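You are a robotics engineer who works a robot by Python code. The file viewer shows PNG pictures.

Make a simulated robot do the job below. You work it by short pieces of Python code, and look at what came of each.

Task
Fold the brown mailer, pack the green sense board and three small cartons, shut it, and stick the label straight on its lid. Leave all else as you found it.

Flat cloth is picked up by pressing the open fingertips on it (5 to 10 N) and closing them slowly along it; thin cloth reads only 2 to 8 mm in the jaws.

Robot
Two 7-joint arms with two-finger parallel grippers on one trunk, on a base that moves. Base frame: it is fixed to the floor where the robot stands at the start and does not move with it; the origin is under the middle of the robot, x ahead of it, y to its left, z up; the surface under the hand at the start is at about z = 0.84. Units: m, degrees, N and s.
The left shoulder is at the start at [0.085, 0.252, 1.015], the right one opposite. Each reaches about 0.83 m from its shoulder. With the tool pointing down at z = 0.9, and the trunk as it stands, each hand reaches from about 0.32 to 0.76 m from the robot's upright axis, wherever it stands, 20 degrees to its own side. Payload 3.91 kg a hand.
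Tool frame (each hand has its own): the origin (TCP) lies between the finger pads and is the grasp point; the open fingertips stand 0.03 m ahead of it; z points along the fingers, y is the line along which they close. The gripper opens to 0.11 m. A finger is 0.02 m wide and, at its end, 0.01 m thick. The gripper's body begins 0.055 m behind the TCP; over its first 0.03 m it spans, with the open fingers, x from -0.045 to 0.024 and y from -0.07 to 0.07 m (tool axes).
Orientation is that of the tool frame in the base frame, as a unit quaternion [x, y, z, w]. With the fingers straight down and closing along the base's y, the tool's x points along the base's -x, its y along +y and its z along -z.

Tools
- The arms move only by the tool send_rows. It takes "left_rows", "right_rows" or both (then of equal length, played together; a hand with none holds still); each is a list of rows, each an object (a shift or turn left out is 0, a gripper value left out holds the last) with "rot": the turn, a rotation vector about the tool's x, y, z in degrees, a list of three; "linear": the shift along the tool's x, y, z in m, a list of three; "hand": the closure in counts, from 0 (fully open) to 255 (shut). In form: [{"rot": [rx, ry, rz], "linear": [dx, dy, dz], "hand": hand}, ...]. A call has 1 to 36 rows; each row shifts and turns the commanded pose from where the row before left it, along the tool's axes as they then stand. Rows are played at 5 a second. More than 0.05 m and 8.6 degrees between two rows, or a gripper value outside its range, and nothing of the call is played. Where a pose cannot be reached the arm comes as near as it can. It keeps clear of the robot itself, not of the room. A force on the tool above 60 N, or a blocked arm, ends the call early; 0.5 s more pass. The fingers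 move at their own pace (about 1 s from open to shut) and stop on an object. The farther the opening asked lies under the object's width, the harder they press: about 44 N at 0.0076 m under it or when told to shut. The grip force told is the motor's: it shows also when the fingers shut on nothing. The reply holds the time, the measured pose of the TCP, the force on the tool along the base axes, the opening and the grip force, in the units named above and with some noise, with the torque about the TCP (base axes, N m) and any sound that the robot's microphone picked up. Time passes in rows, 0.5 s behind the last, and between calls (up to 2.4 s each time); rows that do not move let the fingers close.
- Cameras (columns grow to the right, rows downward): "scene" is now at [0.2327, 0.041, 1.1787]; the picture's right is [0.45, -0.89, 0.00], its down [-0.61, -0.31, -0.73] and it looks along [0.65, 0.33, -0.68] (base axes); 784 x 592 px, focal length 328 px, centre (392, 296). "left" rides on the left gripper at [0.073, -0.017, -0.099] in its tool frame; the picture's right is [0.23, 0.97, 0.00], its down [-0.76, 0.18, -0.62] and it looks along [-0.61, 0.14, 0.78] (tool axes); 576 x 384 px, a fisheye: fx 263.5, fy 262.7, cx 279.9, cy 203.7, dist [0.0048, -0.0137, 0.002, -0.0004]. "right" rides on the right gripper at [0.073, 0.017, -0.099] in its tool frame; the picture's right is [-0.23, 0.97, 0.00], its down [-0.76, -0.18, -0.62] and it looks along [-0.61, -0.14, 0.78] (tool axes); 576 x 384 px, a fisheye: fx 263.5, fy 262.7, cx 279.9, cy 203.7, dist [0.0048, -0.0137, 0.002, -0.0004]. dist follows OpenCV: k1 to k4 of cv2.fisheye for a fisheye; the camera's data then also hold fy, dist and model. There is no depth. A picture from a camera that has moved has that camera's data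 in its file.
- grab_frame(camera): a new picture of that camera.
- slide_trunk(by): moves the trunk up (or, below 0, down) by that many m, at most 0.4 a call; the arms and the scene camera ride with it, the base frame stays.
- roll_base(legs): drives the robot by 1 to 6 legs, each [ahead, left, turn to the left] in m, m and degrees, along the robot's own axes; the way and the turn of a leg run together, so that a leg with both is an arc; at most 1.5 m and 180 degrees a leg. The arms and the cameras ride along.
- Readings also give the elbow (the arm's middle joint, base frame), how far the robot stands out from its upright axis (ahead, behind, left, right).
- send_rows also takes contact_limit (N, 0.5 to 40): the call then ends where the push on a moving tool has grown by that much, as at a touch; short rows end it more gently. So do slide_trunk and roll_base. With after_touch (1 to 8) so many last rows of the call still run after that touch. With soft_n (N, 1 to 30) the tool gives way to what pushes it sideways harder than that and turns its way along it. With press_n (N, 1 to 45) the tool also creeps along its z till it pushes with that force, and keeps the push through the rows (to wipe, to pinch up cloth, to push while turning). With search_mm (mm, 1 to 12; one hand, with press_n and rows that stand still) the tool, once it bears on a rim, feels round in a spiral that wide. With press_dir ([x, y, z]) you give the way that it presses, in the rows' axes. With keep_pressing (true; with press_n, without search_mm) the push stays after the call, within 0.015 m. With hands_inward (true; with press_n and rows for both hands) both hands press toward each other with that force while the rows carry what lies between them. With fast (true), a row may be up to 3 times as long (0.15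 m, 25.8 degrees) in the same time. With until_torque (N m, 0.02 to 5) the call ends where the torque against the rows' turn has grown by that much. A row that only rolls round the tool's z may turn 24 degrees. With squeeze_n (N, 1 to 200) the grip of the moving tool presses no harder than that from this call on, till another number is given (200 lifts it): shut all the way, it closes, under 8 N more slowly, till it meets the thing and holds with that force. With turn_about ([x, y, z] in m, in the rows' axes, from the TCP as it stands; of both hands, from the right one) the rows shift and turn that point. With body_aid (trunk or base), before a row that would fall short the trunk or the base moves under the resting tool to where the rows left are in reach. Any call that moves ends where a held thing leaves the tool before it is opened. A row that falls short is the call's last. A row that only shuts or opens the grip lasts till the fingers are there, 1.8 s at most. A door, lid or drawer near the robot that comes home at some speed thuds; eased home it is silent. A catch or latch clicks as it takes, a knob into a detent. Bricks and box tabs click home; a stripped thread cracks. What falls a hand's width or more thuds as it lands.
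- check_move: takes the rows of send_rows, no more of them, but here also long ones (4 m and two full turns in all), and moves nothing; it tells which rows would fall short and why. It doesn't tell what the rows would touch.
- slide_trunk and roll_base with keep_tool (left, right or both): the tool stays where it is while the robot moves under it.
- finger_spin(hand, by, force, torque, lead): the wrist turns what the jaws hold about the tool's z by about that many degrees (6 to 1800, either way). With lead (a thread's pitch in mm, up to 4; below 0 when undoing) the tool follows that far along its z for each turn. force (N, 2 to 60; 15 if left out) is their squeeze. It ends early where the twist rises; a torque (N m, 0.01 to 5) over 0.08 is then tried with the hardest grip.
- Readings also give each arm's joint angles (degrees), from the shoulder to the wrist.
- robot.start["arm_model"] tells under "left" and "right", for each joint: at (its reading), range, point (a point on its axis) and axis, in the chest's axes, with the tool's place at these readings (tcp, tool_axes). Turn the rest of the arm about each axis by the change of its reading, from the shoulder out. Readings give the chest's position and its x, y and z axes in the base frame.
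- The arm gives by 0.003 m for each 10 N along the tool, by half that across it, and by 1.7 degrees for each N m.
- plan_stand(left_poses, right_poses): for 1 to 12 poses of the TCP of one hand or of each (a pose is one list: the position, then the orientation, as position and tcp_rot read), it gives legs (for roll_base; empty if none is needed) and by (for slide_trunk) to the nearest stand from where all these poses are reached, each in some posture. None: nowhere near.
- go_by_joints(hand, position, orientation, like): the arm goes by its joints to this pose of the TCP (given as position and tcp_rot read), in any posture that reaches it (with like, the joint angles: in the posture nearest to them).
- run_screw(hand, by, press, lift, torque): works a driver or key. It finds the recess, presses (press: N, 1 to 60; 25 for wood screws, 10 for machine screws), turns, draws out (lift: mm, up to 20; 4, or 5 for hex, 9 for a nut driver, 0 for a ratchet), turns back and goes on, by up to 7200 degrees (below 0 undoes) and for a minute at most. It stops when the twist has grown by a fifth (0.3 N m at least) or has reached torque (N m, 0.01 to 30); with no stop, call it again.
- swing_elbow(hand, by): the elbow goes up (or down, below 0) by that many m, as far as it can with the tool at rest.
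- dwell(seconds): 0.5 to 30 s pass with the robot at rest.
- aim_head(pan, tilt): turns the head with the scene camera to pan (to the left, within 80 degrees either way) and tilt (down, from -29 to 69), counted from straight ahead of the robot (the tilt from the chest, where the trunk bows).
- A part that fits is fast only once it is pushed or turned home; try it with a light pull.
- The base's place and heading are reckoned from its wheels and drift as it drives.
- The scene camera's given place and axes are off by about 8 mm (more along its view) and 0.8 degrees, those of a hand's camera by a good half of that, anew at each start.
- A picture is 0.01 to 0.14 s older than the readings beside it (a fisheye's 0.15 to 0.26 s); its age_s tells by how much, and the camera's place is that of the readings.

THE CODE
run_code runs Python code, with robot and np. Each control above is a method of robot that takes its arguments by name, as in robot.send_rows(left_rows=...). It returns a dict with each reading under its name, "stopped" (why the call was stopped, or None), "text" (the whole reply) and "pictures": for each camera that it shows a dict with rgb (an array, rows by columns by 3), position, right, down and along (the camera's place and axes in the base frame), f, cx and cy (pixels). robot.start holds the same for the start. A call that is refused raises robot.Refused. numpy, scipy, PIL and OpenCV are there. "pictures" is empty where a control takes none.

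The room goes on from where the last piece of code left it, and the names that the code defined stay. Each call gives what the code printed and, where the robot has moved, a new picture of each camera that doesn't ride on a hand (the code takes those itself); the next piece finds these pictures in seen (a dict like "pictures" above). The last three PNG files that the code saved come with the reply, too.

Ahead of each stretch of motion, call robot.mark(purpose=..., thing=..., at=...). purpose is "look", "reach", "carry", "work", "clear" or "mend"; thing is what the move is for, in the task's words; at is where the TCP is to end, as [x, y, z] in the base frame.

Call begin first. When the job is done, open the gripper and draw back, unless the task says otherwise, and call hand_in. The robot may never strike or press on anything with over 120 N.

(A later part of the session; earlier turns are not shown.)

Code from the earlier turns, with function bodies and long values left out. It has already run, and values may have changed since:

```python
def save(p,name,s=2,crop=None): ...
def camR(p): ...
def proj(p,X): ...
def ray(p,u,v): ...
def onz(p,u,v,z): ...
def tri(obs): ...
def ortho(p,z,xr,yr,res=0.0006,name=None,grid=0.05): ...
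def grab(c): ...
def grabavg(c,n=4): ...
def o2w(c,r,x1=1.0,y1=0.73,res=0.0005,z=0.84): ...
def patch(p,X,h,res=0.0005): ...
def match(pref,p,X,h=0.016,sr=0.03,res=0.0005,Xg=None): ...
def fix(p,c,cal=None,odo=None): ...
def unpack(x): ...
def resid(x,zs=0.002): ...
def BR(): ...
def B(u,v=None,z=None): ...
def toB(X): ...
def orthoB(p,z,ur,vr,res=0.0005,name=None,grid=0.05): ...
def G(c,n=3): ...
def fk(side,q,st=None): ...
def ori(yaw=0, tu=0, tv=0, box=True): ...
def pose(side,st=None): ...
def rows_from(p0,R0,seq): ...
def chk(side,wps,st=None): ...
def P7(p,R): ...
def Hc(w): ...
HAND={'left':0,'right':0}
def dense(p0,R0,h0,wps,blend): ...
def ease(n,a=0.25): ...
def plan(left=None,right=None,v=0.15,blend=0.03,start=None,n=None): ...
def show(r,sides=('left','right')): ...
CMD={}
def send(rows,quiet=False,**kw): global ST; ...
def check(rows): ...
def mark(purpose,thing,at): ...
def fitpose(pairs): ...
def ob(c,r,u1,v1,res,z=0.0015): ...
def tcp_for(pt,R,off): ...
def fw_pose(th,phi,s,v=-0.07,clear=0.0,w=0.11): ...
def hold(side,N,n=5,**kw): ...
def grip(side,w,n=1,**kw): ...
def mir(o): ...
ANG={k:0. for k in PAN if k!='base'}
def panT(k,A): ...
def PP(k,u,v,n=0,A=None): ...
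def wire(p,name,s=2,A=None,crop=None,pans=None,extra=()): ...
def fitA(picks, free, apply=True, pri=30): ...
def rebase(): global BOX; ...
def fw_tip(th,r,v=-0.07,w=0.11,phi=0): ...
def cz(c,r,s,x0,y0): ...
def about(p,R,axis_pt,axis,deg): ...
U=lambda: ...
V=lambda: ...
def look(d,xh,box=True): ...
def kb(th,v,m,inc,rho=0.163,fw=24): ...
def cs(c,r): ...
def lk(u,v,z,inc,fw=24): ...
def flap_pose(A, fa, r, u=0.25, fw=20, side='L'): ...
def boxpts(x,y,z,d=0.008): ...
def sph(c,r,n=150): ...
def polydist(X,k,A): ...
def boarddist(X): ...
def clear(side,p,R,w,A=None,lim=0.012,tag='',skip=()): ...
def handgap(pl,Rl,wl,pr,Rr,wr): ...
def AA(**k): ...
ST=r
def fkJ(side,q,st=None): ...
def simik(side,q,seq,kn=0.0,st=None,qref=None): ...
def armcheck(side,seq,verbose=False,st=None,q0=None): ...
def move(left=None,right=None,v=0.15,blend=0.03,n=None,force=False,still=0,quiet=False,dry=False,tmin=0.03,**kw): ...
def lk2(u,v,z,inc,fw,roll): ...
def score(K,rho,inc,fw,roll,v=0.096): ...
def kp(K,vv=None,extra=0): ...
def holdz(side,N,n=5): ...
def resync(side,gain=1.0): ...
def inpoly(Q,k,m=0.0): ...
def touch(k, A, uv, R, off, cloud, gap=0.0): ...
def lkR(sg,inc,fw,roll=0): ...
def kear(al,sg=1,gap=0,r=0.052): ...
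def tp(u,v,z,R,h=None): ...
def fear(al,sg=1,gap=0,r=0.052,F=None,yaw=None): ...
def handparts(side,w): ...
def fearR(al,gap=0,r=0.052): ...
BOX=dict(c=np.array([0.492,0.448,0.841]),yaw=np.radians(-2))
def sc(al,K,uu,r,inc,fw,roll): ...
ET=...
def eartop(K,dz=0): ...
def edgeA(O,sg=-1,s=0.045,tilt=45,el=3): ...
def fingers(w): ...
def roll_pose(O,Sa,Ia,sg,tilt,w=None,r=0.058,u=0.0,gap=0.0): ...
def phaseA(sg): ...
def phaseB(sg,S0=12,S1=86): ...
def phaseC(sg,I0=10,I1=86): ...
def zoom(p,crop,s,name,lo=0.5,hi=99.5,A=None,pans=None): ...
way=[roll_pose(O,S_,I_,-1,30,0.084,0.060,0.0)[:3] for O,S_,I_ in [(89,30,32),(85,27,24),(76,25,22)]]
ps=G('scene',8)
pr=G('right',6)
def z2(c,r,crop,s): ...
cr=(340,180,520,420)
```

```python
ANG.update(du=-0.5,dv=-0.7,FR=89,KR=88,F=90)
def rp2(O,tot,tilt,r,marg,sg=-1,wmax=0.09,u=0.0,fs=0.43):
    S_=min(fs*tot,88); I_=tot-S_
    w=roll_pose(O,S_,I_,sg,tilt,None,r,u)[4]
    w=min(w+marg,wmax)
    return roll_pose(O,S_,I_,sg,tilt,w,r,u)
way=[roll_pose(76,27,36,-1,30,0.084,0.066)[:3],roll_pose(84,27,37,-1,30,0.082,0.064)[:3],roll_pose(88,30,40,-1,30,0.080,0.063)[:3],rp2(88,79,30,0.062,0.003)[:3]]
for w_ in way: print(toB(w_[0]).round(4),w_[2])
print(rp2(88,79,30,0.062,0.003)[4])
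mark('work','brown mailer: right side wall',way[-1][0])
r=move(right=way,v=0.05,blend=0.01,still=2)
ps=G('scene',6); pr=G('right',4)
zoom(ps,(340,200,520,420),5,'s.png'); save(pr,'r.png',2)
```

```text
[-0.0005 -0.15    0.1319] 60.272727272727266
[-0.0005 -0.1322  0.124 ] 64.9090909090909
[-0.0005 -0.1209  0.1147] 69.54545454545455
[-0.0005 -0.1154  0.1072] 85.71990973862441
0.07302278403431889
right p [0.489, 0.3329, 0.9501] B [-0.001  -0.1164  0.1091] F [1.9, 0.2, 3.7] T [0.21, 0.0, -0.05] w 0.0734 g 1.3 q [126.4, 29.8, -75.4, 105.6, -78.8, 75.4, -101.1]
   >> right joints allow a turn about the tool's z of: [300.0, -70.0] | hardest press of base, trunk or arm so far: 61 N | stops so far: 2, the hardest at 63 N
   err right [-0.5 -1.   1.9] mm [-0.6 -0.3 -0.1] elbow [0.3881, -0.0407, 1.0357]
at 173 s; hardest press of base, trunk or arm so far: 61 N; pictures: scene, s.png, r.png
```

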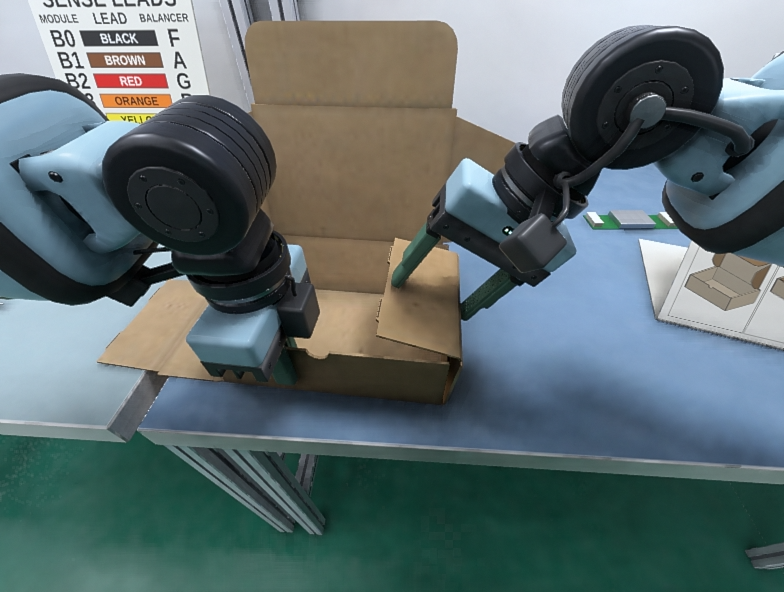

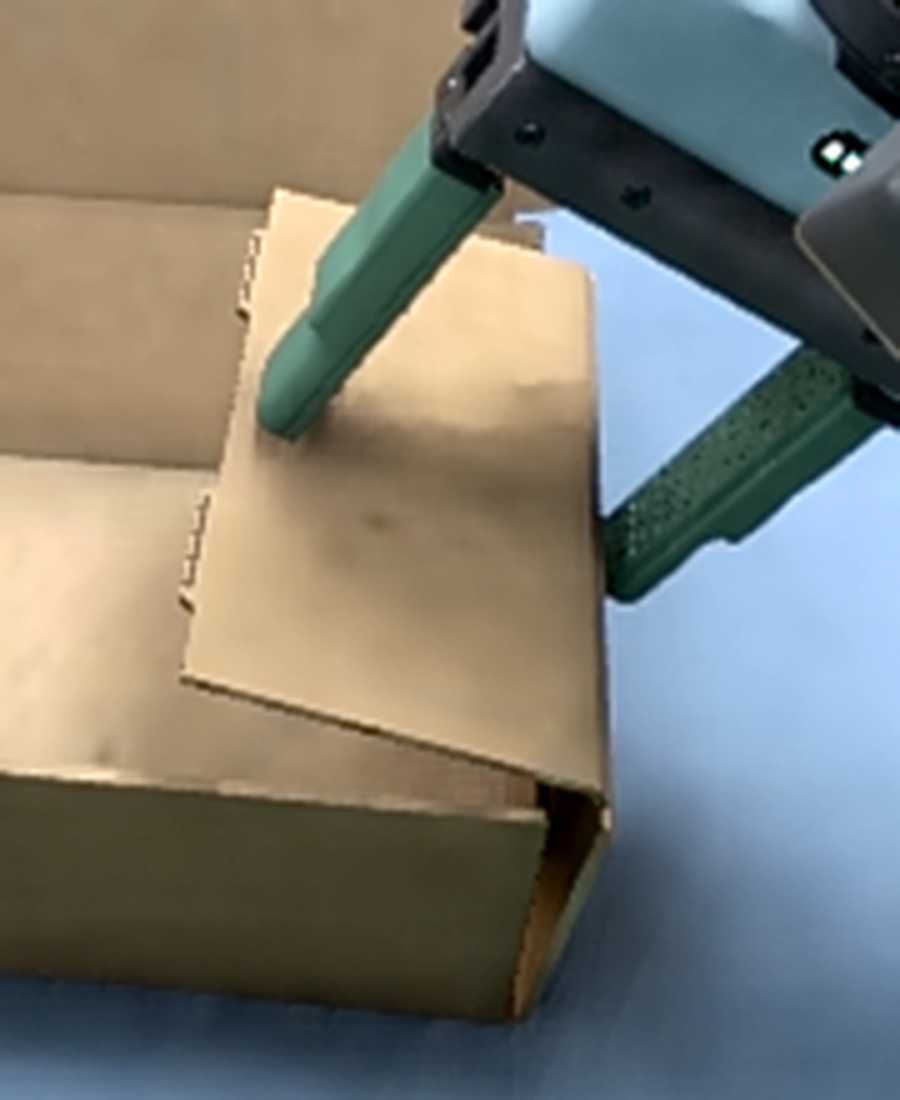

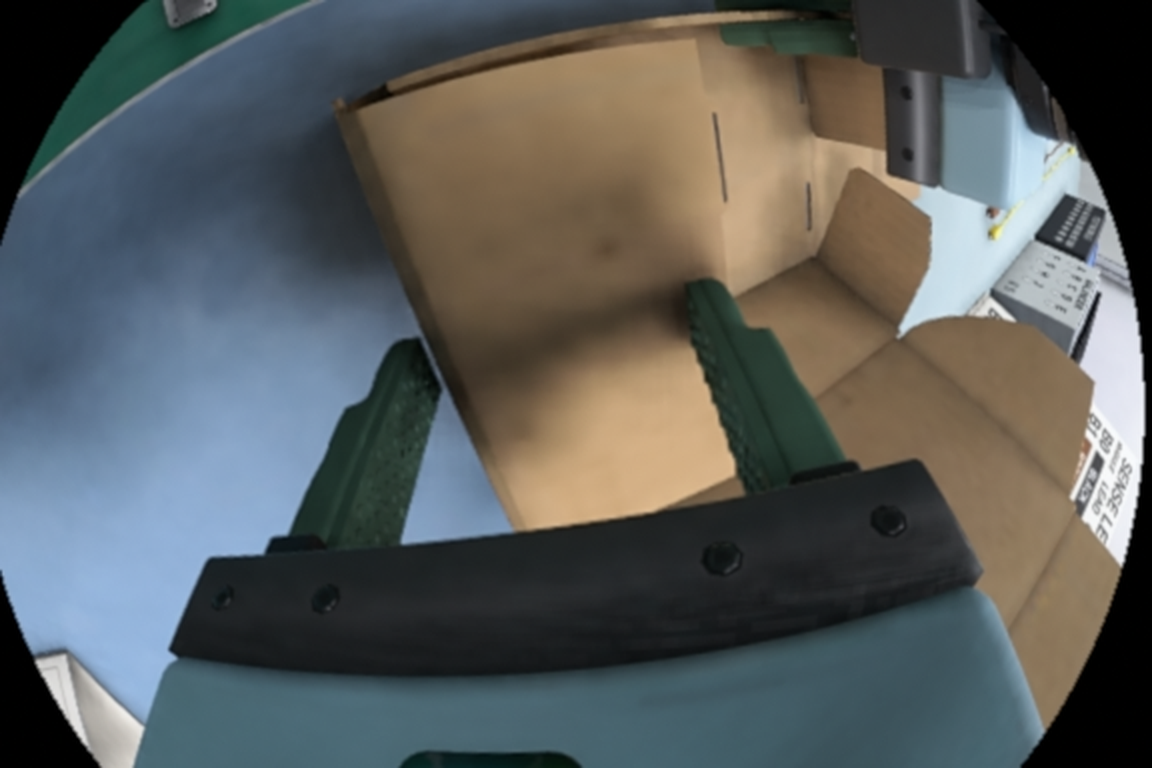

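```python
cr=(340,200,520,420)
fitA([(ps,'IR',-0.073,-0.287,*z2(182,680,cr,5)),(ps,'IR',0.073,-0.287,*z2(274,189,cr,5)),(ps,'F',-0.157,-0.122,*z2(545,816,cr,5)),(ps,'base',-0.0785,-0.1255,*z2(522,1020,cr,5)),(ps,'OR',-0.08,-0.204,*z2(606,822,cr,5)),(ps,'SR',-0.076,-0.211,*z2(600,800,cr,5)),(ps,'SR',0.076,-0.211,*z2(585,268,cr,5)),(ps,'K',0.158,-0.122,*z2(540,226,cr,5)),
 (pr,'IR',-0.073,-0.287,697,40),(pr,'OR',-0.08,-0.204,338,102)],['IR','SR','OR','F','K','du','dv'],apply=False)
zoom(ps,(430,230,480,280),16,'s.png'); zoom(ps,(430,335,480,385),16,'s2.png'); zoom(pr,(150,20,230,100),10,'r.png')
r=robot.dwell(seconds=0.5) if False else None
print(ST['left_force'],ST['left_torque'])
```

```text
{'IR': 55.5, 'SR': 24.2, 'OR': 85.8, 'F': 90.0, 'K': 71.8, 'du': -0.1, 'dv': -0.9} res px [2.4 1.3 0.3 0.5 2.5 3.6 1.2 1.8 5.2 2. ]
[-0.8, 2.5, 5.9] [0.08, 0.02, 0.11]
at 173 s; hardest press of base, trunk or arm so far: 61 N; pictures: s.png, s2.png, r.png
```

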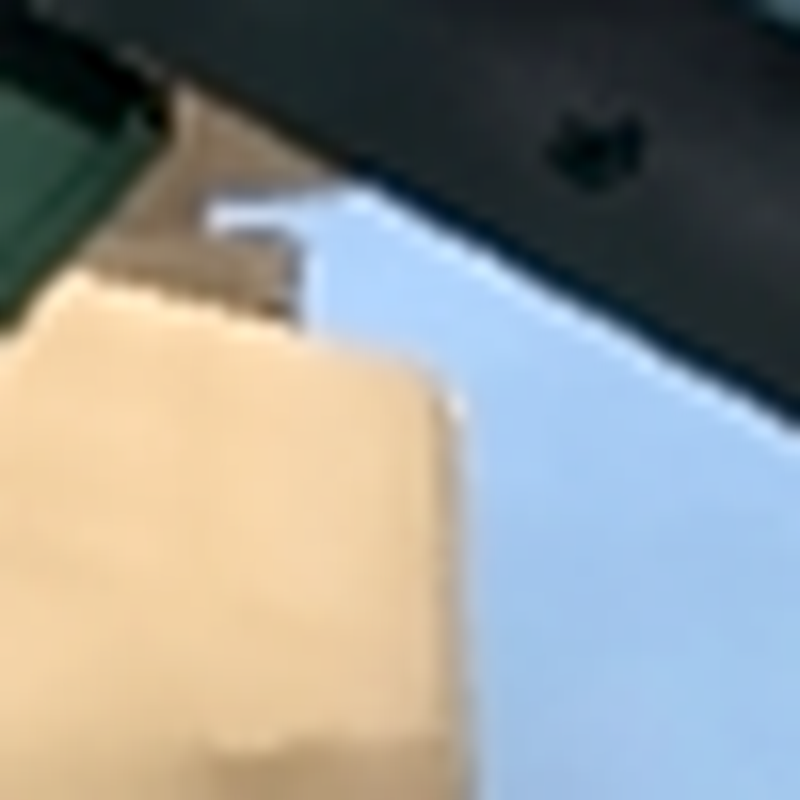

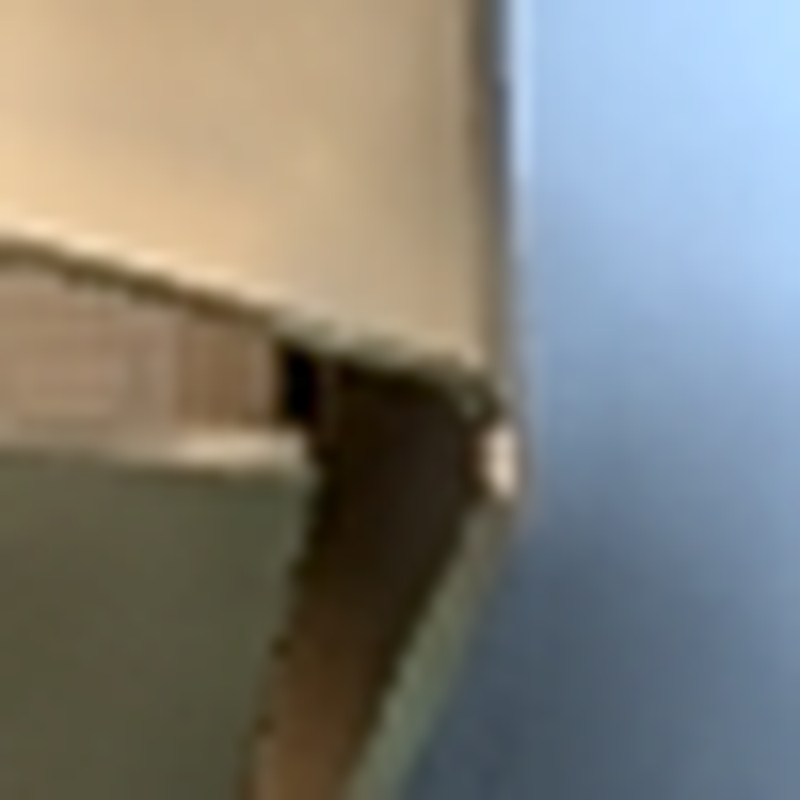

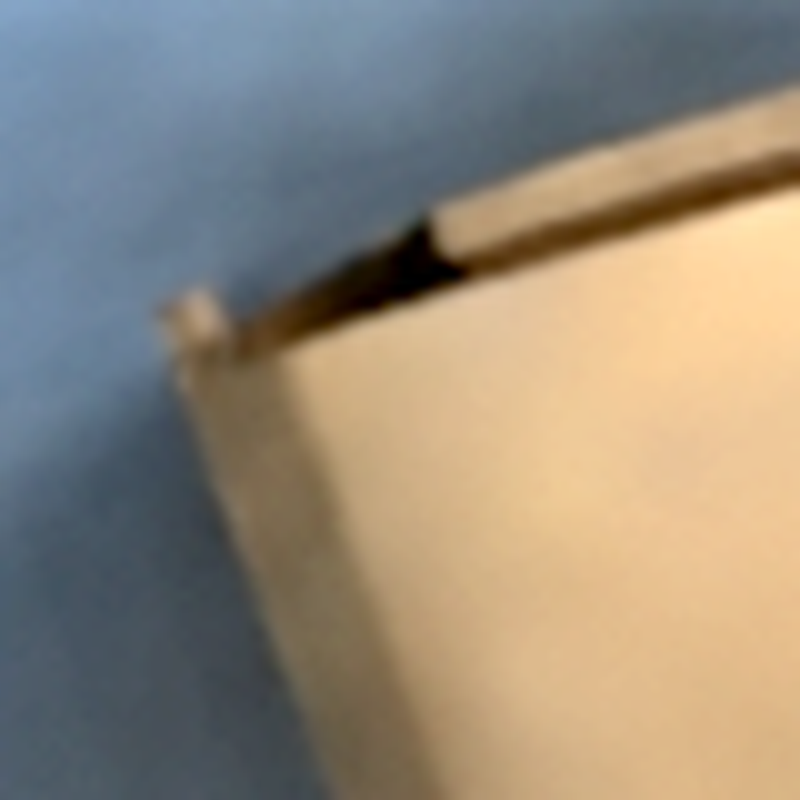

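```python
ANG.update(K=73,OR=85,SR=40,IR=40)
way=[]
for tot,t,rr in [(88,29,0.062),(98,27,0.061),(108,24,0.060),(118,21,0.059)]:
    x=rp2(89,tot,t,rr,0.001,fs=0.5); way.append(x[:3]); print(tot,toB(x[0]).round(4),round(x[4],4))
print(toB(PP('KR',0.152,-0.171)),toB(PP('IR',0.05,-0.215)))
r=move(right=way,v=0.04,blend=0.005,contact_limit=9)
ps=G('scene',6); pr=G('right',4)
zoom(ps,(340,200,520,420),5,'s.png'); save(pr,'r.png',2)
```

```text
88 [-0.0005 -0.1113  0.097 ] 0.0737
98 [-0.0005 -0.1106  0.0886] 0.0717
108 [-0.0005 -0.1102  0.0817] 0.0674
118 [-0.0005 -0.1106  0.0754] 0.0619
[ 0.053  -0.1244  0.0851] [ 0.0495 -0.1252  0.086 ]
STOPPED: stopped in row 4 (right hand): the force on the tool changed by as much as was asked; the commanded pose now lies on the row's line, as far along as the tool got
right p [0.4902, 0.3394, 0.9443] B [-0.     -0.1099  0.1033] F [-0.7, -0.2, 1.1] T [0.08, 0.01, 0.0] w 0.0848 g 0.9 q [125.8, 28.8, -75.6, 105.0, -79.6, 75.3, -100.8]
   >> right joints allow a turn about the tool's z of: [300.0, -70.0] | hardest press of base, trunk or arm so far: 61 N | stops so far: 2, the hardest at 63 N | stopped in row 4 (right hand): the force on the tool changed by as much as was asked; the commanded pose now lies on the row's line, as far along as the tool got
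   err right [ 0.5  0.7 27.9] mm [ 8.3 -0.2 -0.1] elbow [0.3912, -0.0393, 1.0322]
at 175 s; hardest press of base, trunk or arm so far: 61 N; pictures: scene, s.png, r.png
```

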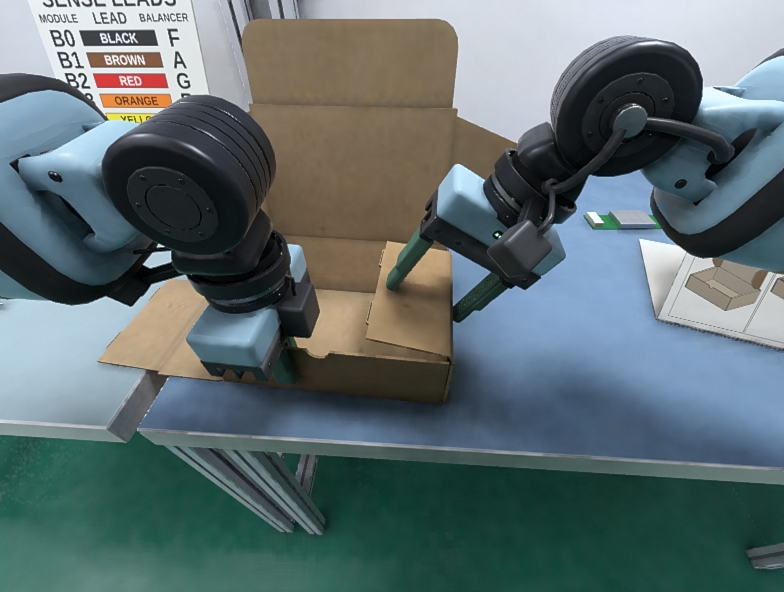

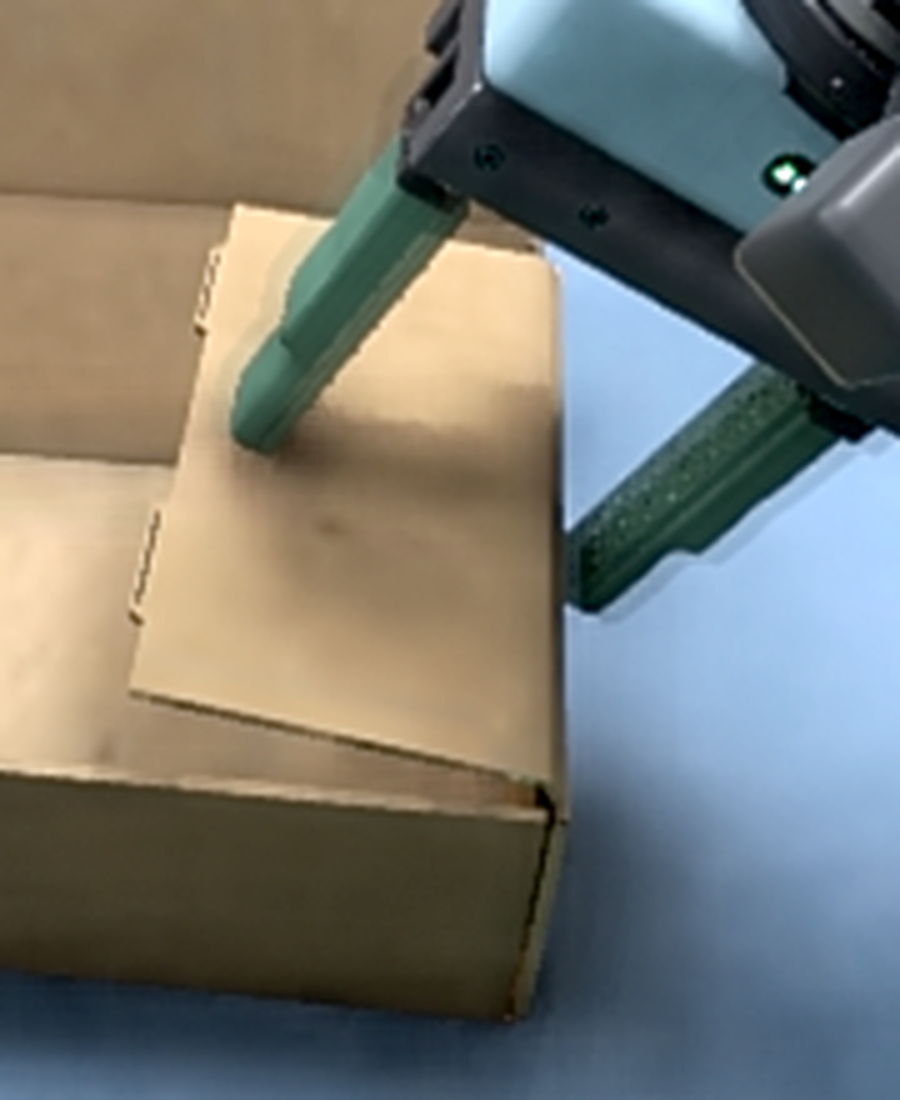

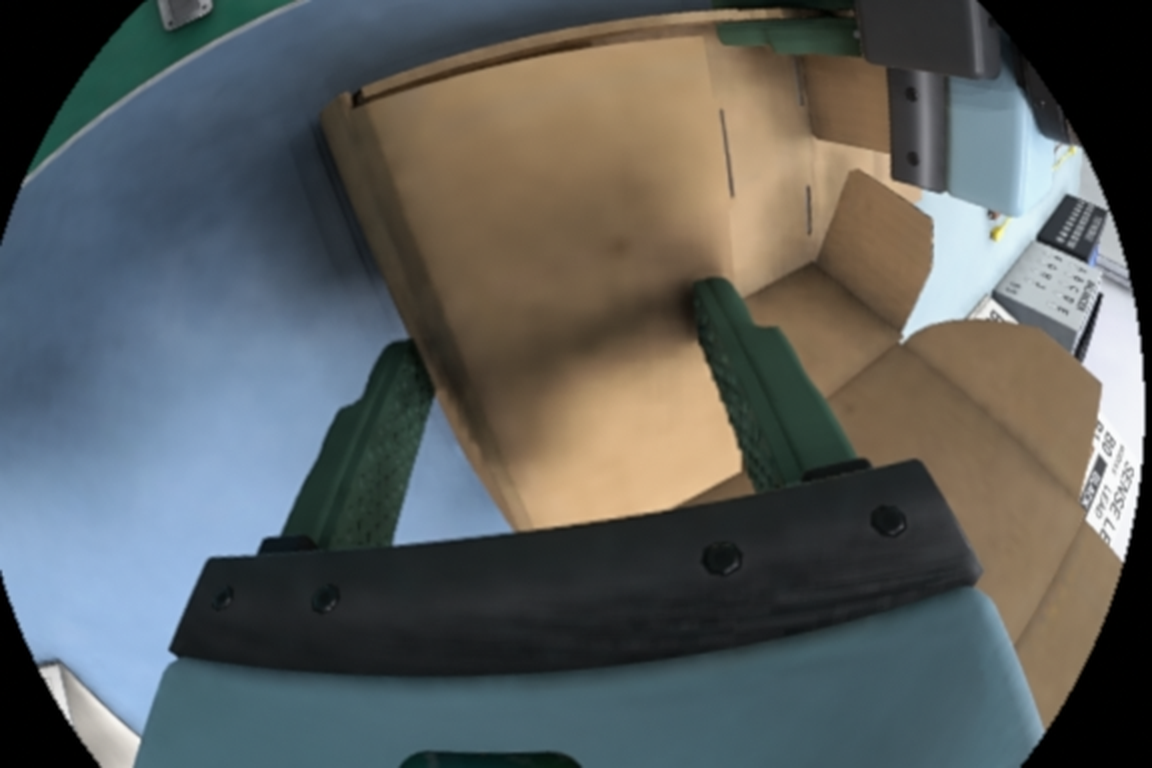

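```python
g=robot.grab_frame(camera='scene'); print([k for k in g.keys()]); print(g['text'][:600])
ps=G('scene',6); pr=G('right',4)
zoom(ps,(340,200,520,420),5,'s.png'); save(pr,'r.png',2)
```

```text
['stopped', 'text', 'taken', 'pictures']
taken
at 175 s; hardest press of base, trunk or arm so far: 61 N; pictures: s.png, r.png
```

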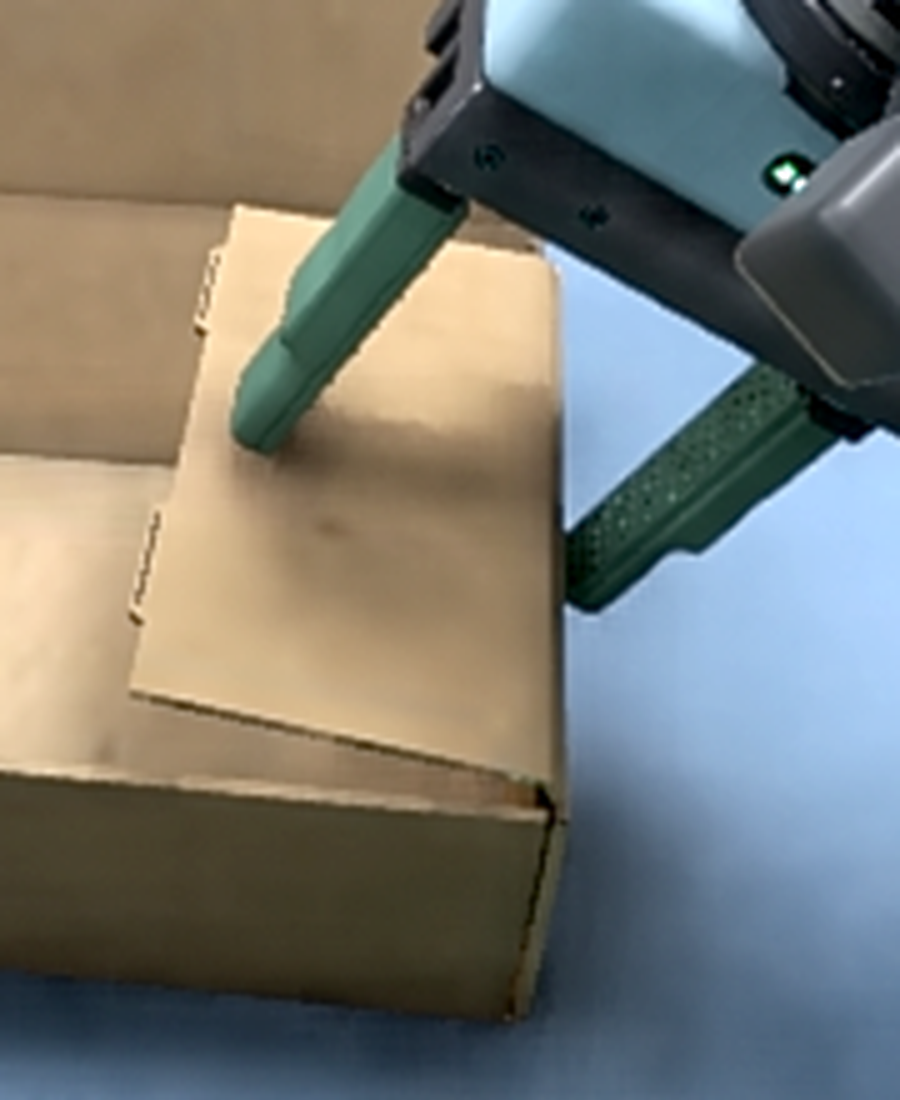

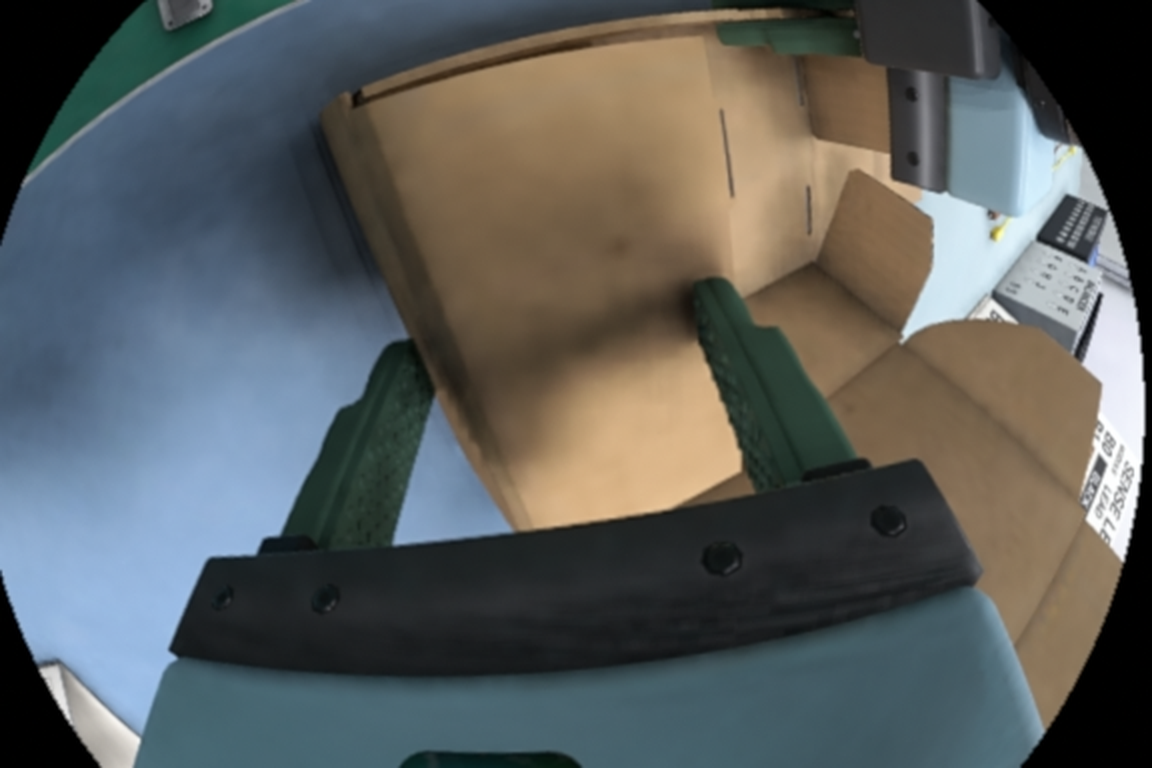

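```python
def quant(rows,h0):
    # drop gripper changes under 8 counts (they would jerk the jaws wider)
    idx=[i for i,x in enumerate(rows) if 'hand' in x]
    if not idx: return rows
    vals=[int(round(rows[i]['hand'])) for i in idx]; fin=vals[-1]; cur=int(round(h0)); out=[dict(x) for x in rows]
    for j,i in enumerate(idx):
        h=vals[j]; out[i].pop('hand')
        last=all(abs(a-fin)<8 for a in vals[j:])
        if last:
            if cur!=fin and abs(fin-cur)>=8 and (h==fin or j==len(idx)-1): out[i]['hand']=fin; cur=fin
        elif abs(h-cur)>=8: out[i]['hand']=h; cur=h
    return out
import re
def send(rows,quiet=False,**kw):
    global ST
    rows={k:quant(v,HAND[k[:-5]]) for k,v in rows.items()}
    n=len(next(iter(rows.values())))
    for i in range(0,n,36):
        r=robot.send_rows(**{k:v[i:i+36] for k,v in rows.items()},**kw); ST=r
        m=re.search(r'in row (\d+)',r['stopped'] or ''); e=i+(int(m.group(1)) if m else 36)
        for k,v in rows.items():
            hs=[x['hand'] for x in v[i:e] if 'hand' in x]
            if hs: HAND[k[:-5]]=hs[-1]
        if r['stopped']: break
    if not quiet: show(r,[k[:-5] for k in rows])
    return r
HAND['right']=85
p,R=CMD['right']; print(toB(p))
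r=move(right=[(B(0,-0.1110,0.083),ori(0,0,29))],v=0.04,contact_limit=9)
ps=G('scene',6); pr=G('right',4)
zoom(ps,(340,200,520,420),5,'s.png'); save(pr,'r.png',2)
```

```text
[-0.     -0.1099  0.1033]
STOPPED: stopped in row 3 (right hand): the force on the tool changed by as much as was asked; the commanded pose now lies on the row's line, as far along as the tool got
right p [0.4896, 0.3403, 0.9455] B [-0.0006 -0.109   0.1045] F [0.4, -1.5, 2.8] T [0.16, 0.02, 0.01] w 0.0716 g 0.6 q [125.6, 28.9, -75.4, 105.2, -79.8, 75.2, -100.7]
   >> right joints allow a turn about the tool's z of: [300.0, -70.0] | hardest press of base, trunk or arm so far: 61 N | stops so far: 2, the hardest at 63 N | stopped in row 3 (right hand): the force on the tool changed by as much as was asked; the commanded pose now lies on the row's line, as far along as the tool got
   err right [-0.6  2.  21.5] mm [ 0.5  0.1 -0.1] elbow [0.3935, -0.0388, 1.0297]
at 176 s; hardest press of base, trunk or arm so far: 61 N; pictures: scene, s.png, r.png
```

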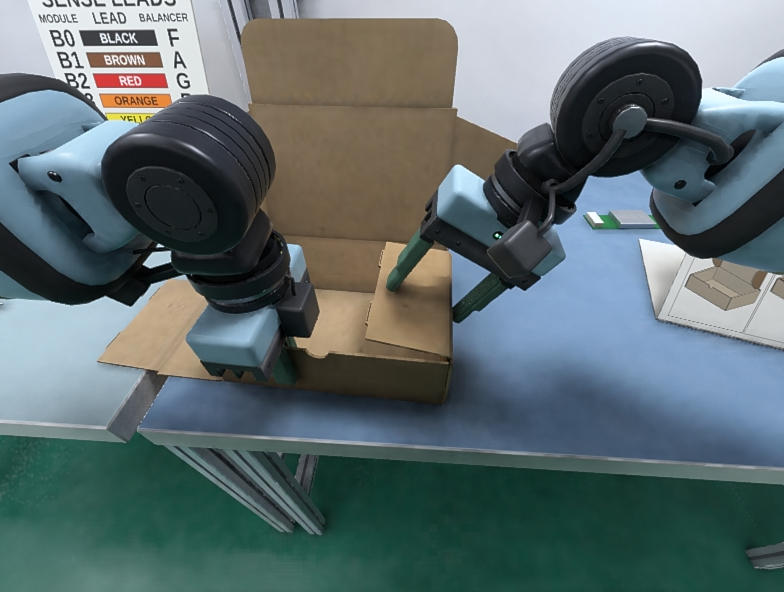

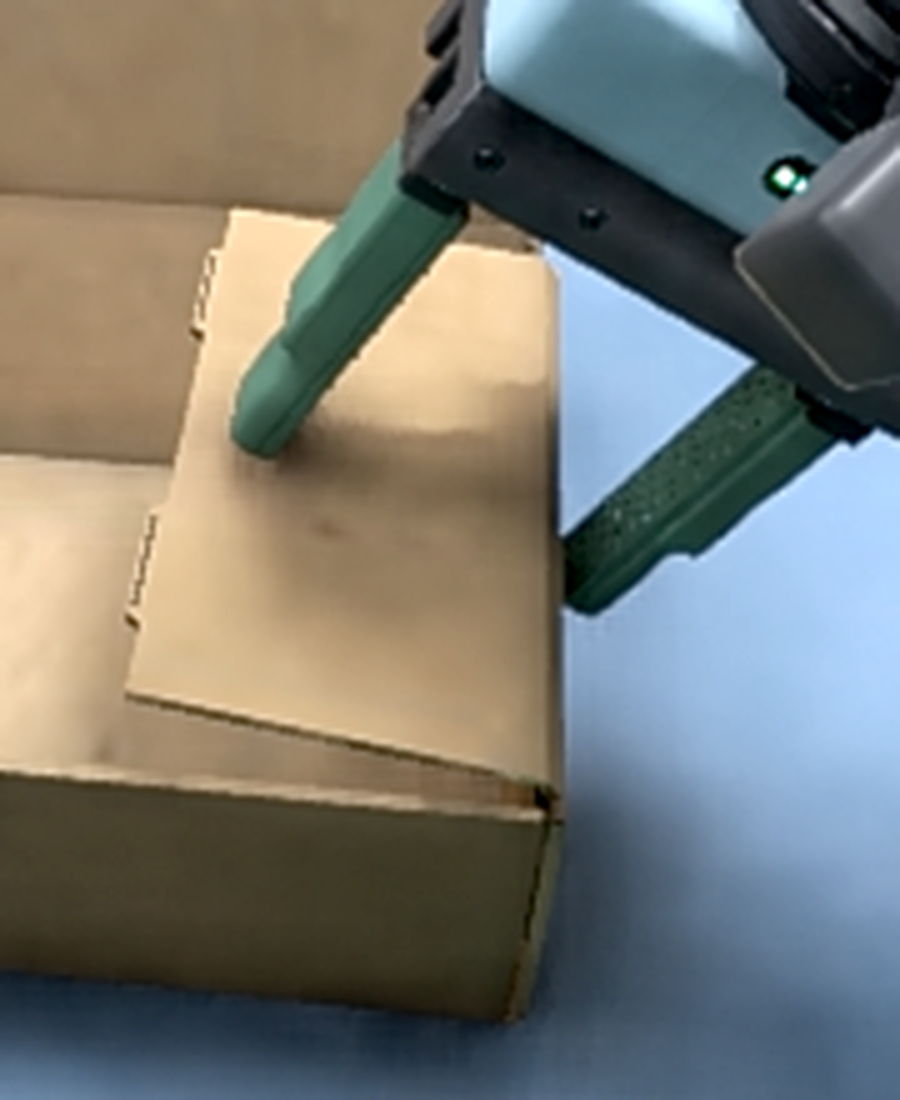

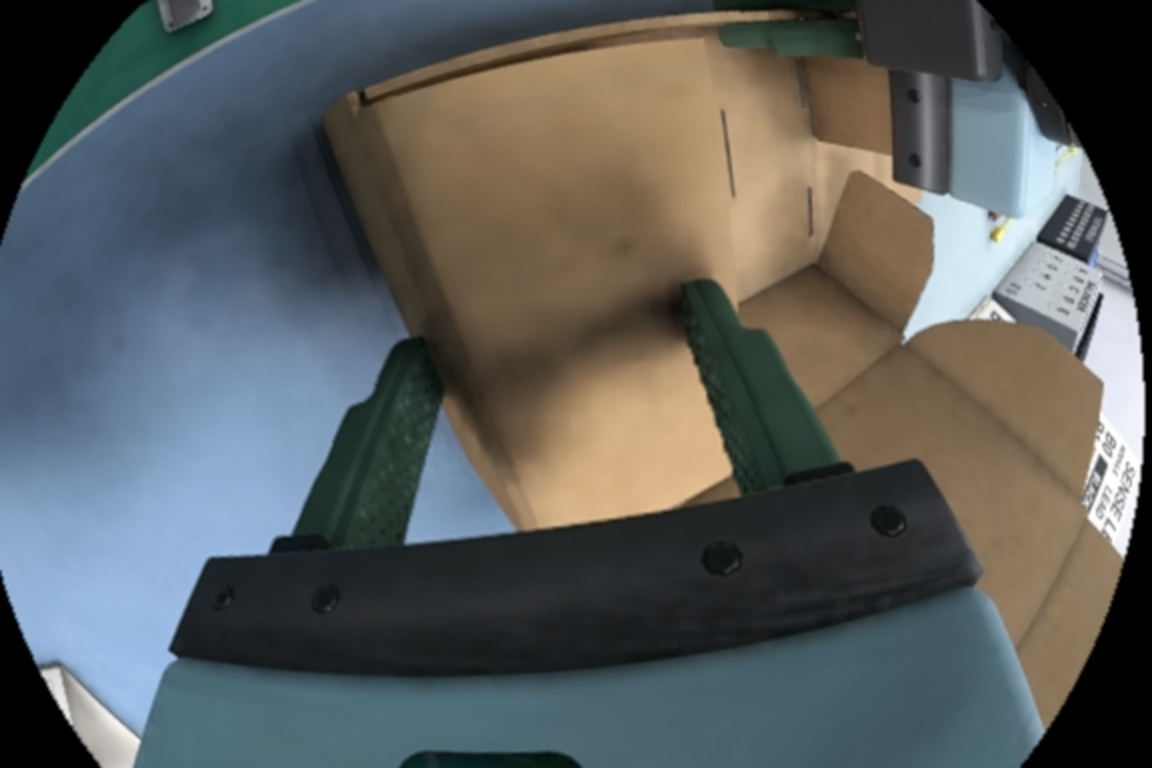

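```python
print(ET)
pl=G('left',4); save(pl,'l.png',2)
zoom(pr,(380,40,500,220),6,'r.png',A=AA(K=73,KL=84),pans=['KL','FL','K'])
zoom(pr,(380,40,500,220),6,'r2.png')
```

```text
[[ -5.     19.     38.     64.      0.121]
 [ 10.     22.     38.     78.      0.118]
 [ 30.     28.     38.     84.      0.113]
 [ 70.     32.     42.     80.      0.108]
 [ 90.     35.     45.     76.      0.107]
 [130.     44.     50.     68.      0.108]
 [168.     52.     55.     62.      0.108]]
at 176 s; hardest press of base, trunk or arm so far: 61 N; pictures: l.png, r.png, r2.png
```

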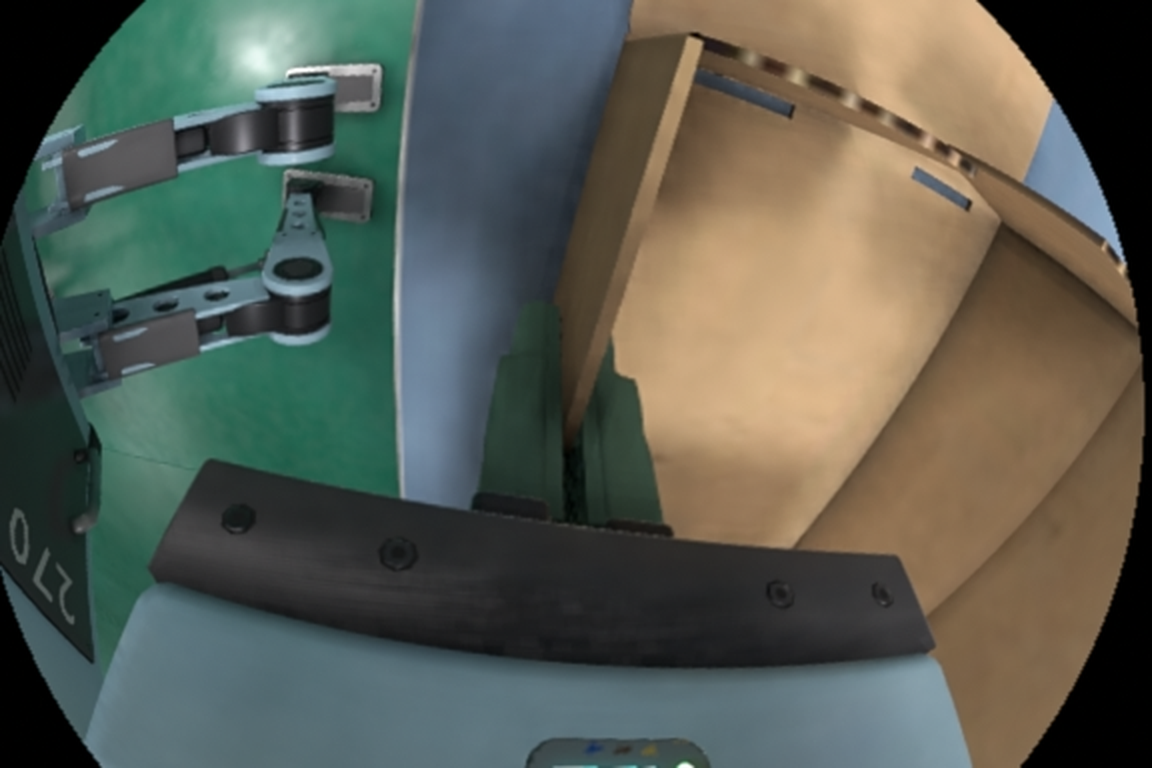

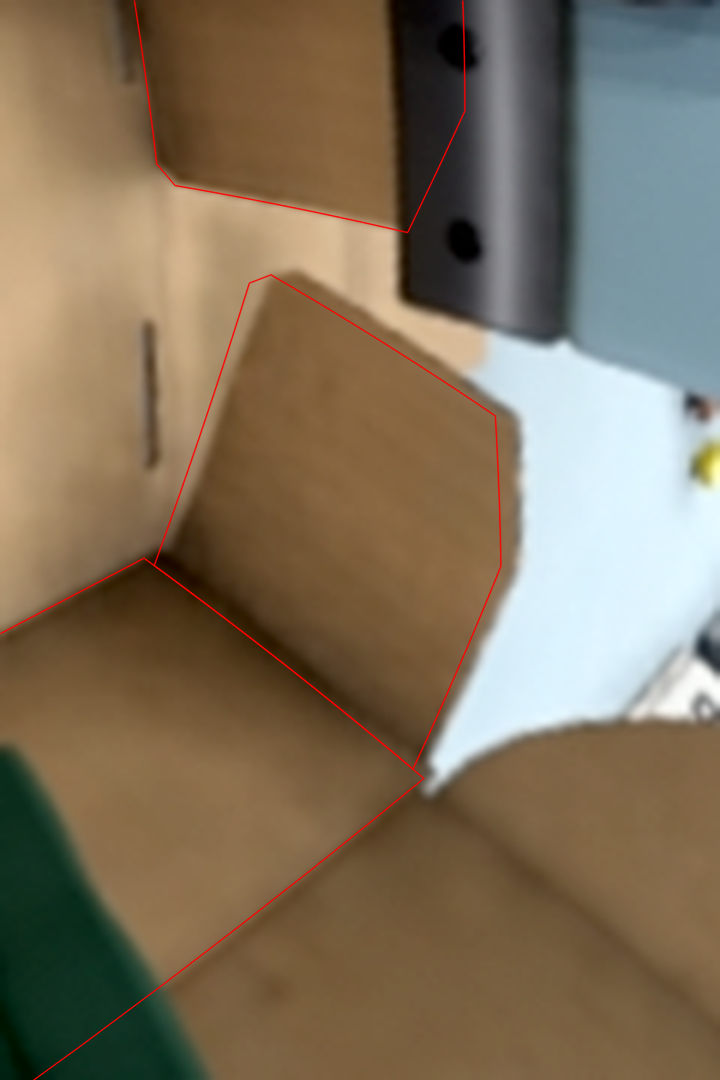

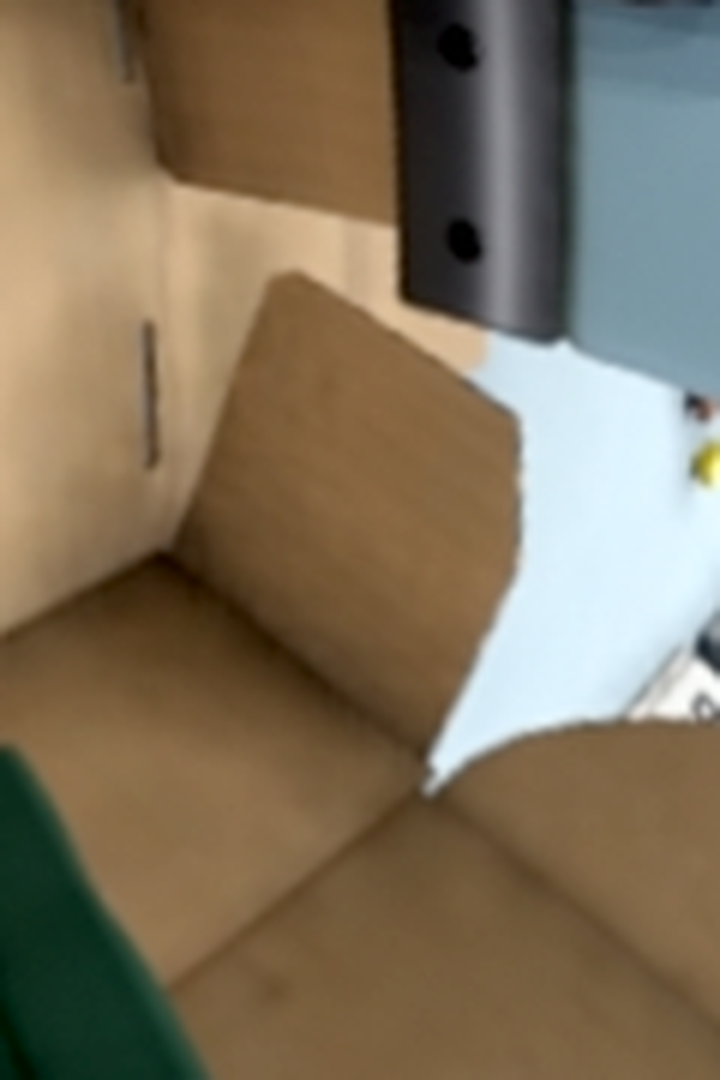

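```python
ANG.update(K=72.5,KL=83,FL=87,OR=90,SR=40,IR=40,DL=38)
def eartopP(k,d,A):
    s=1 if k[0]=='K' else -1; sg=1 if k[1]=='L' else -1
    return PP(k,s*(0.155-0.003*d/0.049),sg*(0.122+d),A=A)
def twoear(K,F,inc=15,d=0.043,dz=0.0):
    A=AA(K=K,F=F); R=ori(-90,0,-(90-inc))
    a=eartopP('KL',d,A); b=eartopP('FL',d,A); ua,ub=toB(a),toB(b)
    w=ua[0]-ub[0]-0.010
    m=(a+b)/2; m[2]=max(a[2],b[2])+dz
    return tcp_for(m,R,[-0.01,0,0.017]),R,Hc(w),A,w,ua,ub
for K,F in [(72.5,79),(76,79),(80,80),(85,85),(90,90)]:
    x=twoear(K,F); print(K,F,toB(x[0]).round(4),round(x[4],4),x[5].round(4),x[6].round(4)); clear('left',x[0],x[1],x[4],x[3],skip=('KL','FL'))
print(x[1].as_matrix().round(2))
for inc in (12,15,20):
    x=twoear(72.5,79,inc); R=x[1]
    p0,R0=CMD['left']; b0=toB(p0)
    way=[(B(b0[0],b0[1],0.120),R0,Hc(0.03)),(B(-0.06,0.12,0.135),ori(-90,0,-35),Hc(0.07)),(B(-0.02,0.145,0.125),ori(-90,0,-(85-inc)),x[2]),(x[0]+[0,0,0.008],R,x[2])]
    print(inc); move(left=way,dry=True)
```

```text
72.5 79 [0.0045 0.1441 0.0785] 0.1008 [0.0599 0.1265 0.0838] [-0.0509  0.1236  0.0817]
 left cam/table 2, cam/IL 1
76 79 [0.0019 0.1441 0.0773] 0.0958 [0.0548 0.1265 0.0825] [-0.0509  0.1236  0.0817]
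 left cam/table 0, cam/IL 1
80 80 [-0.0002  0.1441  0.0759] 0.0887 [0.0492 0.1265 0.0807] [-0.0495  0.1236  0.0812]
 left cam/table -1, cam/IL 0
85 85 [-0.0001  0.1441  0.0731] 0.075 [0.0424 0.1265 0.0778] [-0.0427  0.1236  0.0783]
 left cam/table -4, cam/IL 1
90 90 [-0.0001  0.1441  0.0696] 0.0619 [0.0358 0.1265 0.0744] [-0.0361  0.1236  0.0749]
 left cam/table -7, cam/IL 0
[[ 0.01  1.   -0.03]
 [ 0.26 -0.03 -0.97]
 [-0.97 -0.   -0.26]]
12
  arm left table 0.045 board 0.462 q [ 95.  67. -60.  98. 154. -66. -81.] elbow [0.225 0.896 0.954] maxerr 0.0001
  hand-board 0.422
19 rows; every row is in reach
15
  arm left table 0.053 board 0.462 q [ 96.  67. -61.  99. 151. -66. -78.] elbow [0.226 0.897 0.958] maxerr 0.0001
  hand-board 0.422
18 rows; every row is in reach
20
  arm left table 0.066 board 0.462 q [ 99.  67. -62.  99. 146. -67. -74.] elbow [0.229 0.897 0.965] maxerr 0.0001
  hand-board 0.422
17 rows; every row is in reach
at 176 s; hardest press of base, trunk or arm so far: 61 N; pictures: scene
```

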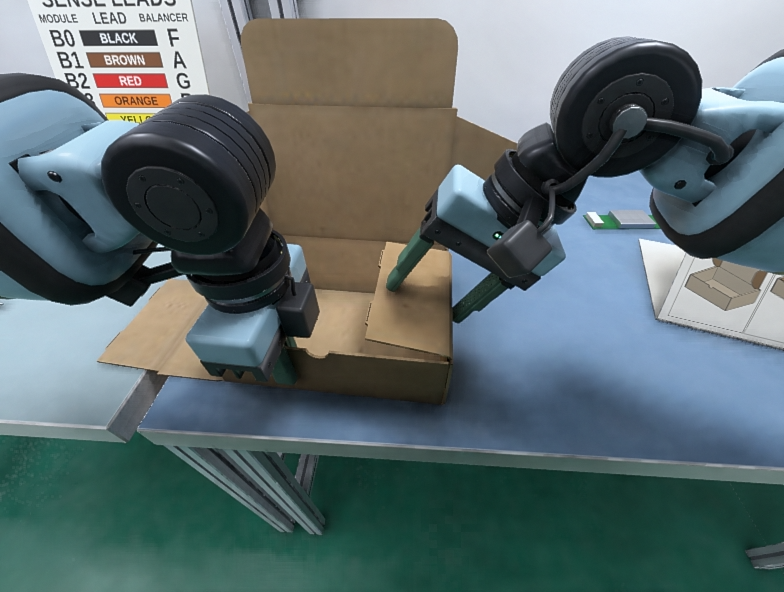

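```python
def twoear(K,F,inc=15,d=0.043,dz=0.0,yaw=-90):
    A=AA(K=K,F=F); R=ori(yaw,0,-(90-inc))
    a=eartopP('KL',d,A); b=eartopP('FL',d,A); ua,ub=toB(a),toB(b)
    w=ua[0]-ub[0]-0.010
    m=(a+b)/2; m[2]=max(a[2],b[2])+dz
    return tcp_for(m,R,[0.01 if yaw<0 else -0.01,0,0.017]),R,Hc(w),A,w,ua,ub
print({k:(v.min(0).round(3),v.max(0).round(3)) for k,v in handparts('left',0.06).items()})
for yaw,inc in [(-90,15),(-90,18),(90,15)]:
  for K,F in [(72.5,79),(80,80),(91,91)]:
    x=twoear(K,F,inc,yaw=yaw); print(yaw,inc,K,F,toB(x[0]).round(4),round(x[4],4)); clear('left',x[0],x[1],x[4],x[3],lim=0.025,skip=('KL','FL'))
```

```text
{'f+': (array([-0.01 ,  0.03 , -0.055]), array([0.01 , 0.046, 0.03 ])), 'f-': (array([-0.01 , -0.046, -0.055]), array([ 0.01, -0.03,  0.03])), 'body': (array([-0.062, -0.07 , -0.14 ]), array([ 0.024,  0.07 , -0.055])), 'cam': (array([ 0.057, -0.045, -0.138]), array([ 0.108,  0.007, -0.086])), 'wrist': (array([-0.06 , -0.059, -0.25 ]), array([ 0.06 ,  0.06 , -0.125]))}
-90 15 72.5 79 [0.0045 0.1389 0.0979] 0.1008
 left f+/DL 8, body/DL 12, cam/table 21, cam/IL 20
-90 15 80 80 [-0.0002  0.1389  0.0953] 0.0887
 left f+/DL 5, body/DL 12, cam/table 18, cam/IL 17
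-90 15 91 91 [-0.0001  0.1389  0.0882] 0.0593
 left f+/DL 3, body/DL 12, cam/table 11, cam/IL 10
-90 18 72.5 79 [0.0045 0.1381 0.0986] 0.1008
 left f+/DL 8, body/DL 8
-90 18 80 80 [-0.0002  0.1381  0.096 ] 0.0887
 left f+/DL 4, body/DL 8
-90 18 91 91 [-0.0001  0.1381  0.0889] 0.0593
 left f+/DL 1, body/DL 9, cam/table 19, cam/IL 18
90 15 72.5 79 [0.0045 0.1389 0.0979] 0.1008
 left f-/DL 8, body/DL 22
90 15 80 80 [-0.0002  0.1389  0.0953] 0.0887
 left f-/DL 5, body/DL 22
90 15 91 91 [-0.0001  0.1389  0.0882] 0.0593
 left f-/DL 3, body/DL 22
at 176 s; hardest press of base, trunk or arm so far: 61 N; pictures: none, as the robot has not moved
```

```python
def pathclear(side,way,A,lim=0.008,skip=(),v=0.15,blend=0.03,step=1):
    rows,seqs=plan(way if side=='left' else None,way if side=='right' else None,v,blend,CMD,None)
    for i,w in enumerate(seqs[side]):
        if i%step==0 or i==len(seqs[side])-1: clear(side,w[0],w[1],0.11*(1-w[2]/255),A,lim,f'{i} {toB(w[0]).round(3)}',skip)
x=twoear(72.5,79,16); R=x[1]
p0,R0=CMD['left']; b0=toB(p0)
wayL=[(B(b0[0]-0.006,b0[1],0.075),R0,Hc(0.034)),(B(b0[0]-0.006,b0[1]+0.01,0.128),ori(-90,0,-6),Hc(0.034)),(B(-0.06,0.125,0.135),ori(-90,0,-42),Hc(0.07)),(B(-0.025,0.145,0.122),ori(-90,0,-70),x[2]),(x[0]+[0,0,0.008],R,x[2])]
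pathclear('left',wayL,AA(F=79))
```

```text
0 [-0.081  0.04   0.064] left f-/F 0
1 [-0.084  0.041  0.078] left f-/F 7
2 [-0.085  0.044  0.099] left clear
3 [-0.085  0.05   0.122] left clear
4 [-0.081  0.062  0.129] left clear
5 [-0.077  0.075  0.13 ] left clear
6 [-0.072  0.088  0.132] left clear
7 [-0.068  0.101  0.133] left clear
8 [-0.064  0.114  0.134] left clear
9 [-0.058  0.125  0.134] left clear
10 [-0.051  0.13   0.132] left clear
11 [-0.043  0.135  0.129] left clear
12 [-0.035  0.139  0.126] left clear
13 [-0.027  0.143  0.122] left clear
14 [-0.014  0.142  0.116] left clear
15 [-0.002  0.14   0.11 ] left clear
16 [0.004 0.139 0.106] left f+/KL 7, f+/DL 7
at 176 s; hardest press of base, trunk or arm so far: 61 N; pictures: none, as the robot has not moved
```

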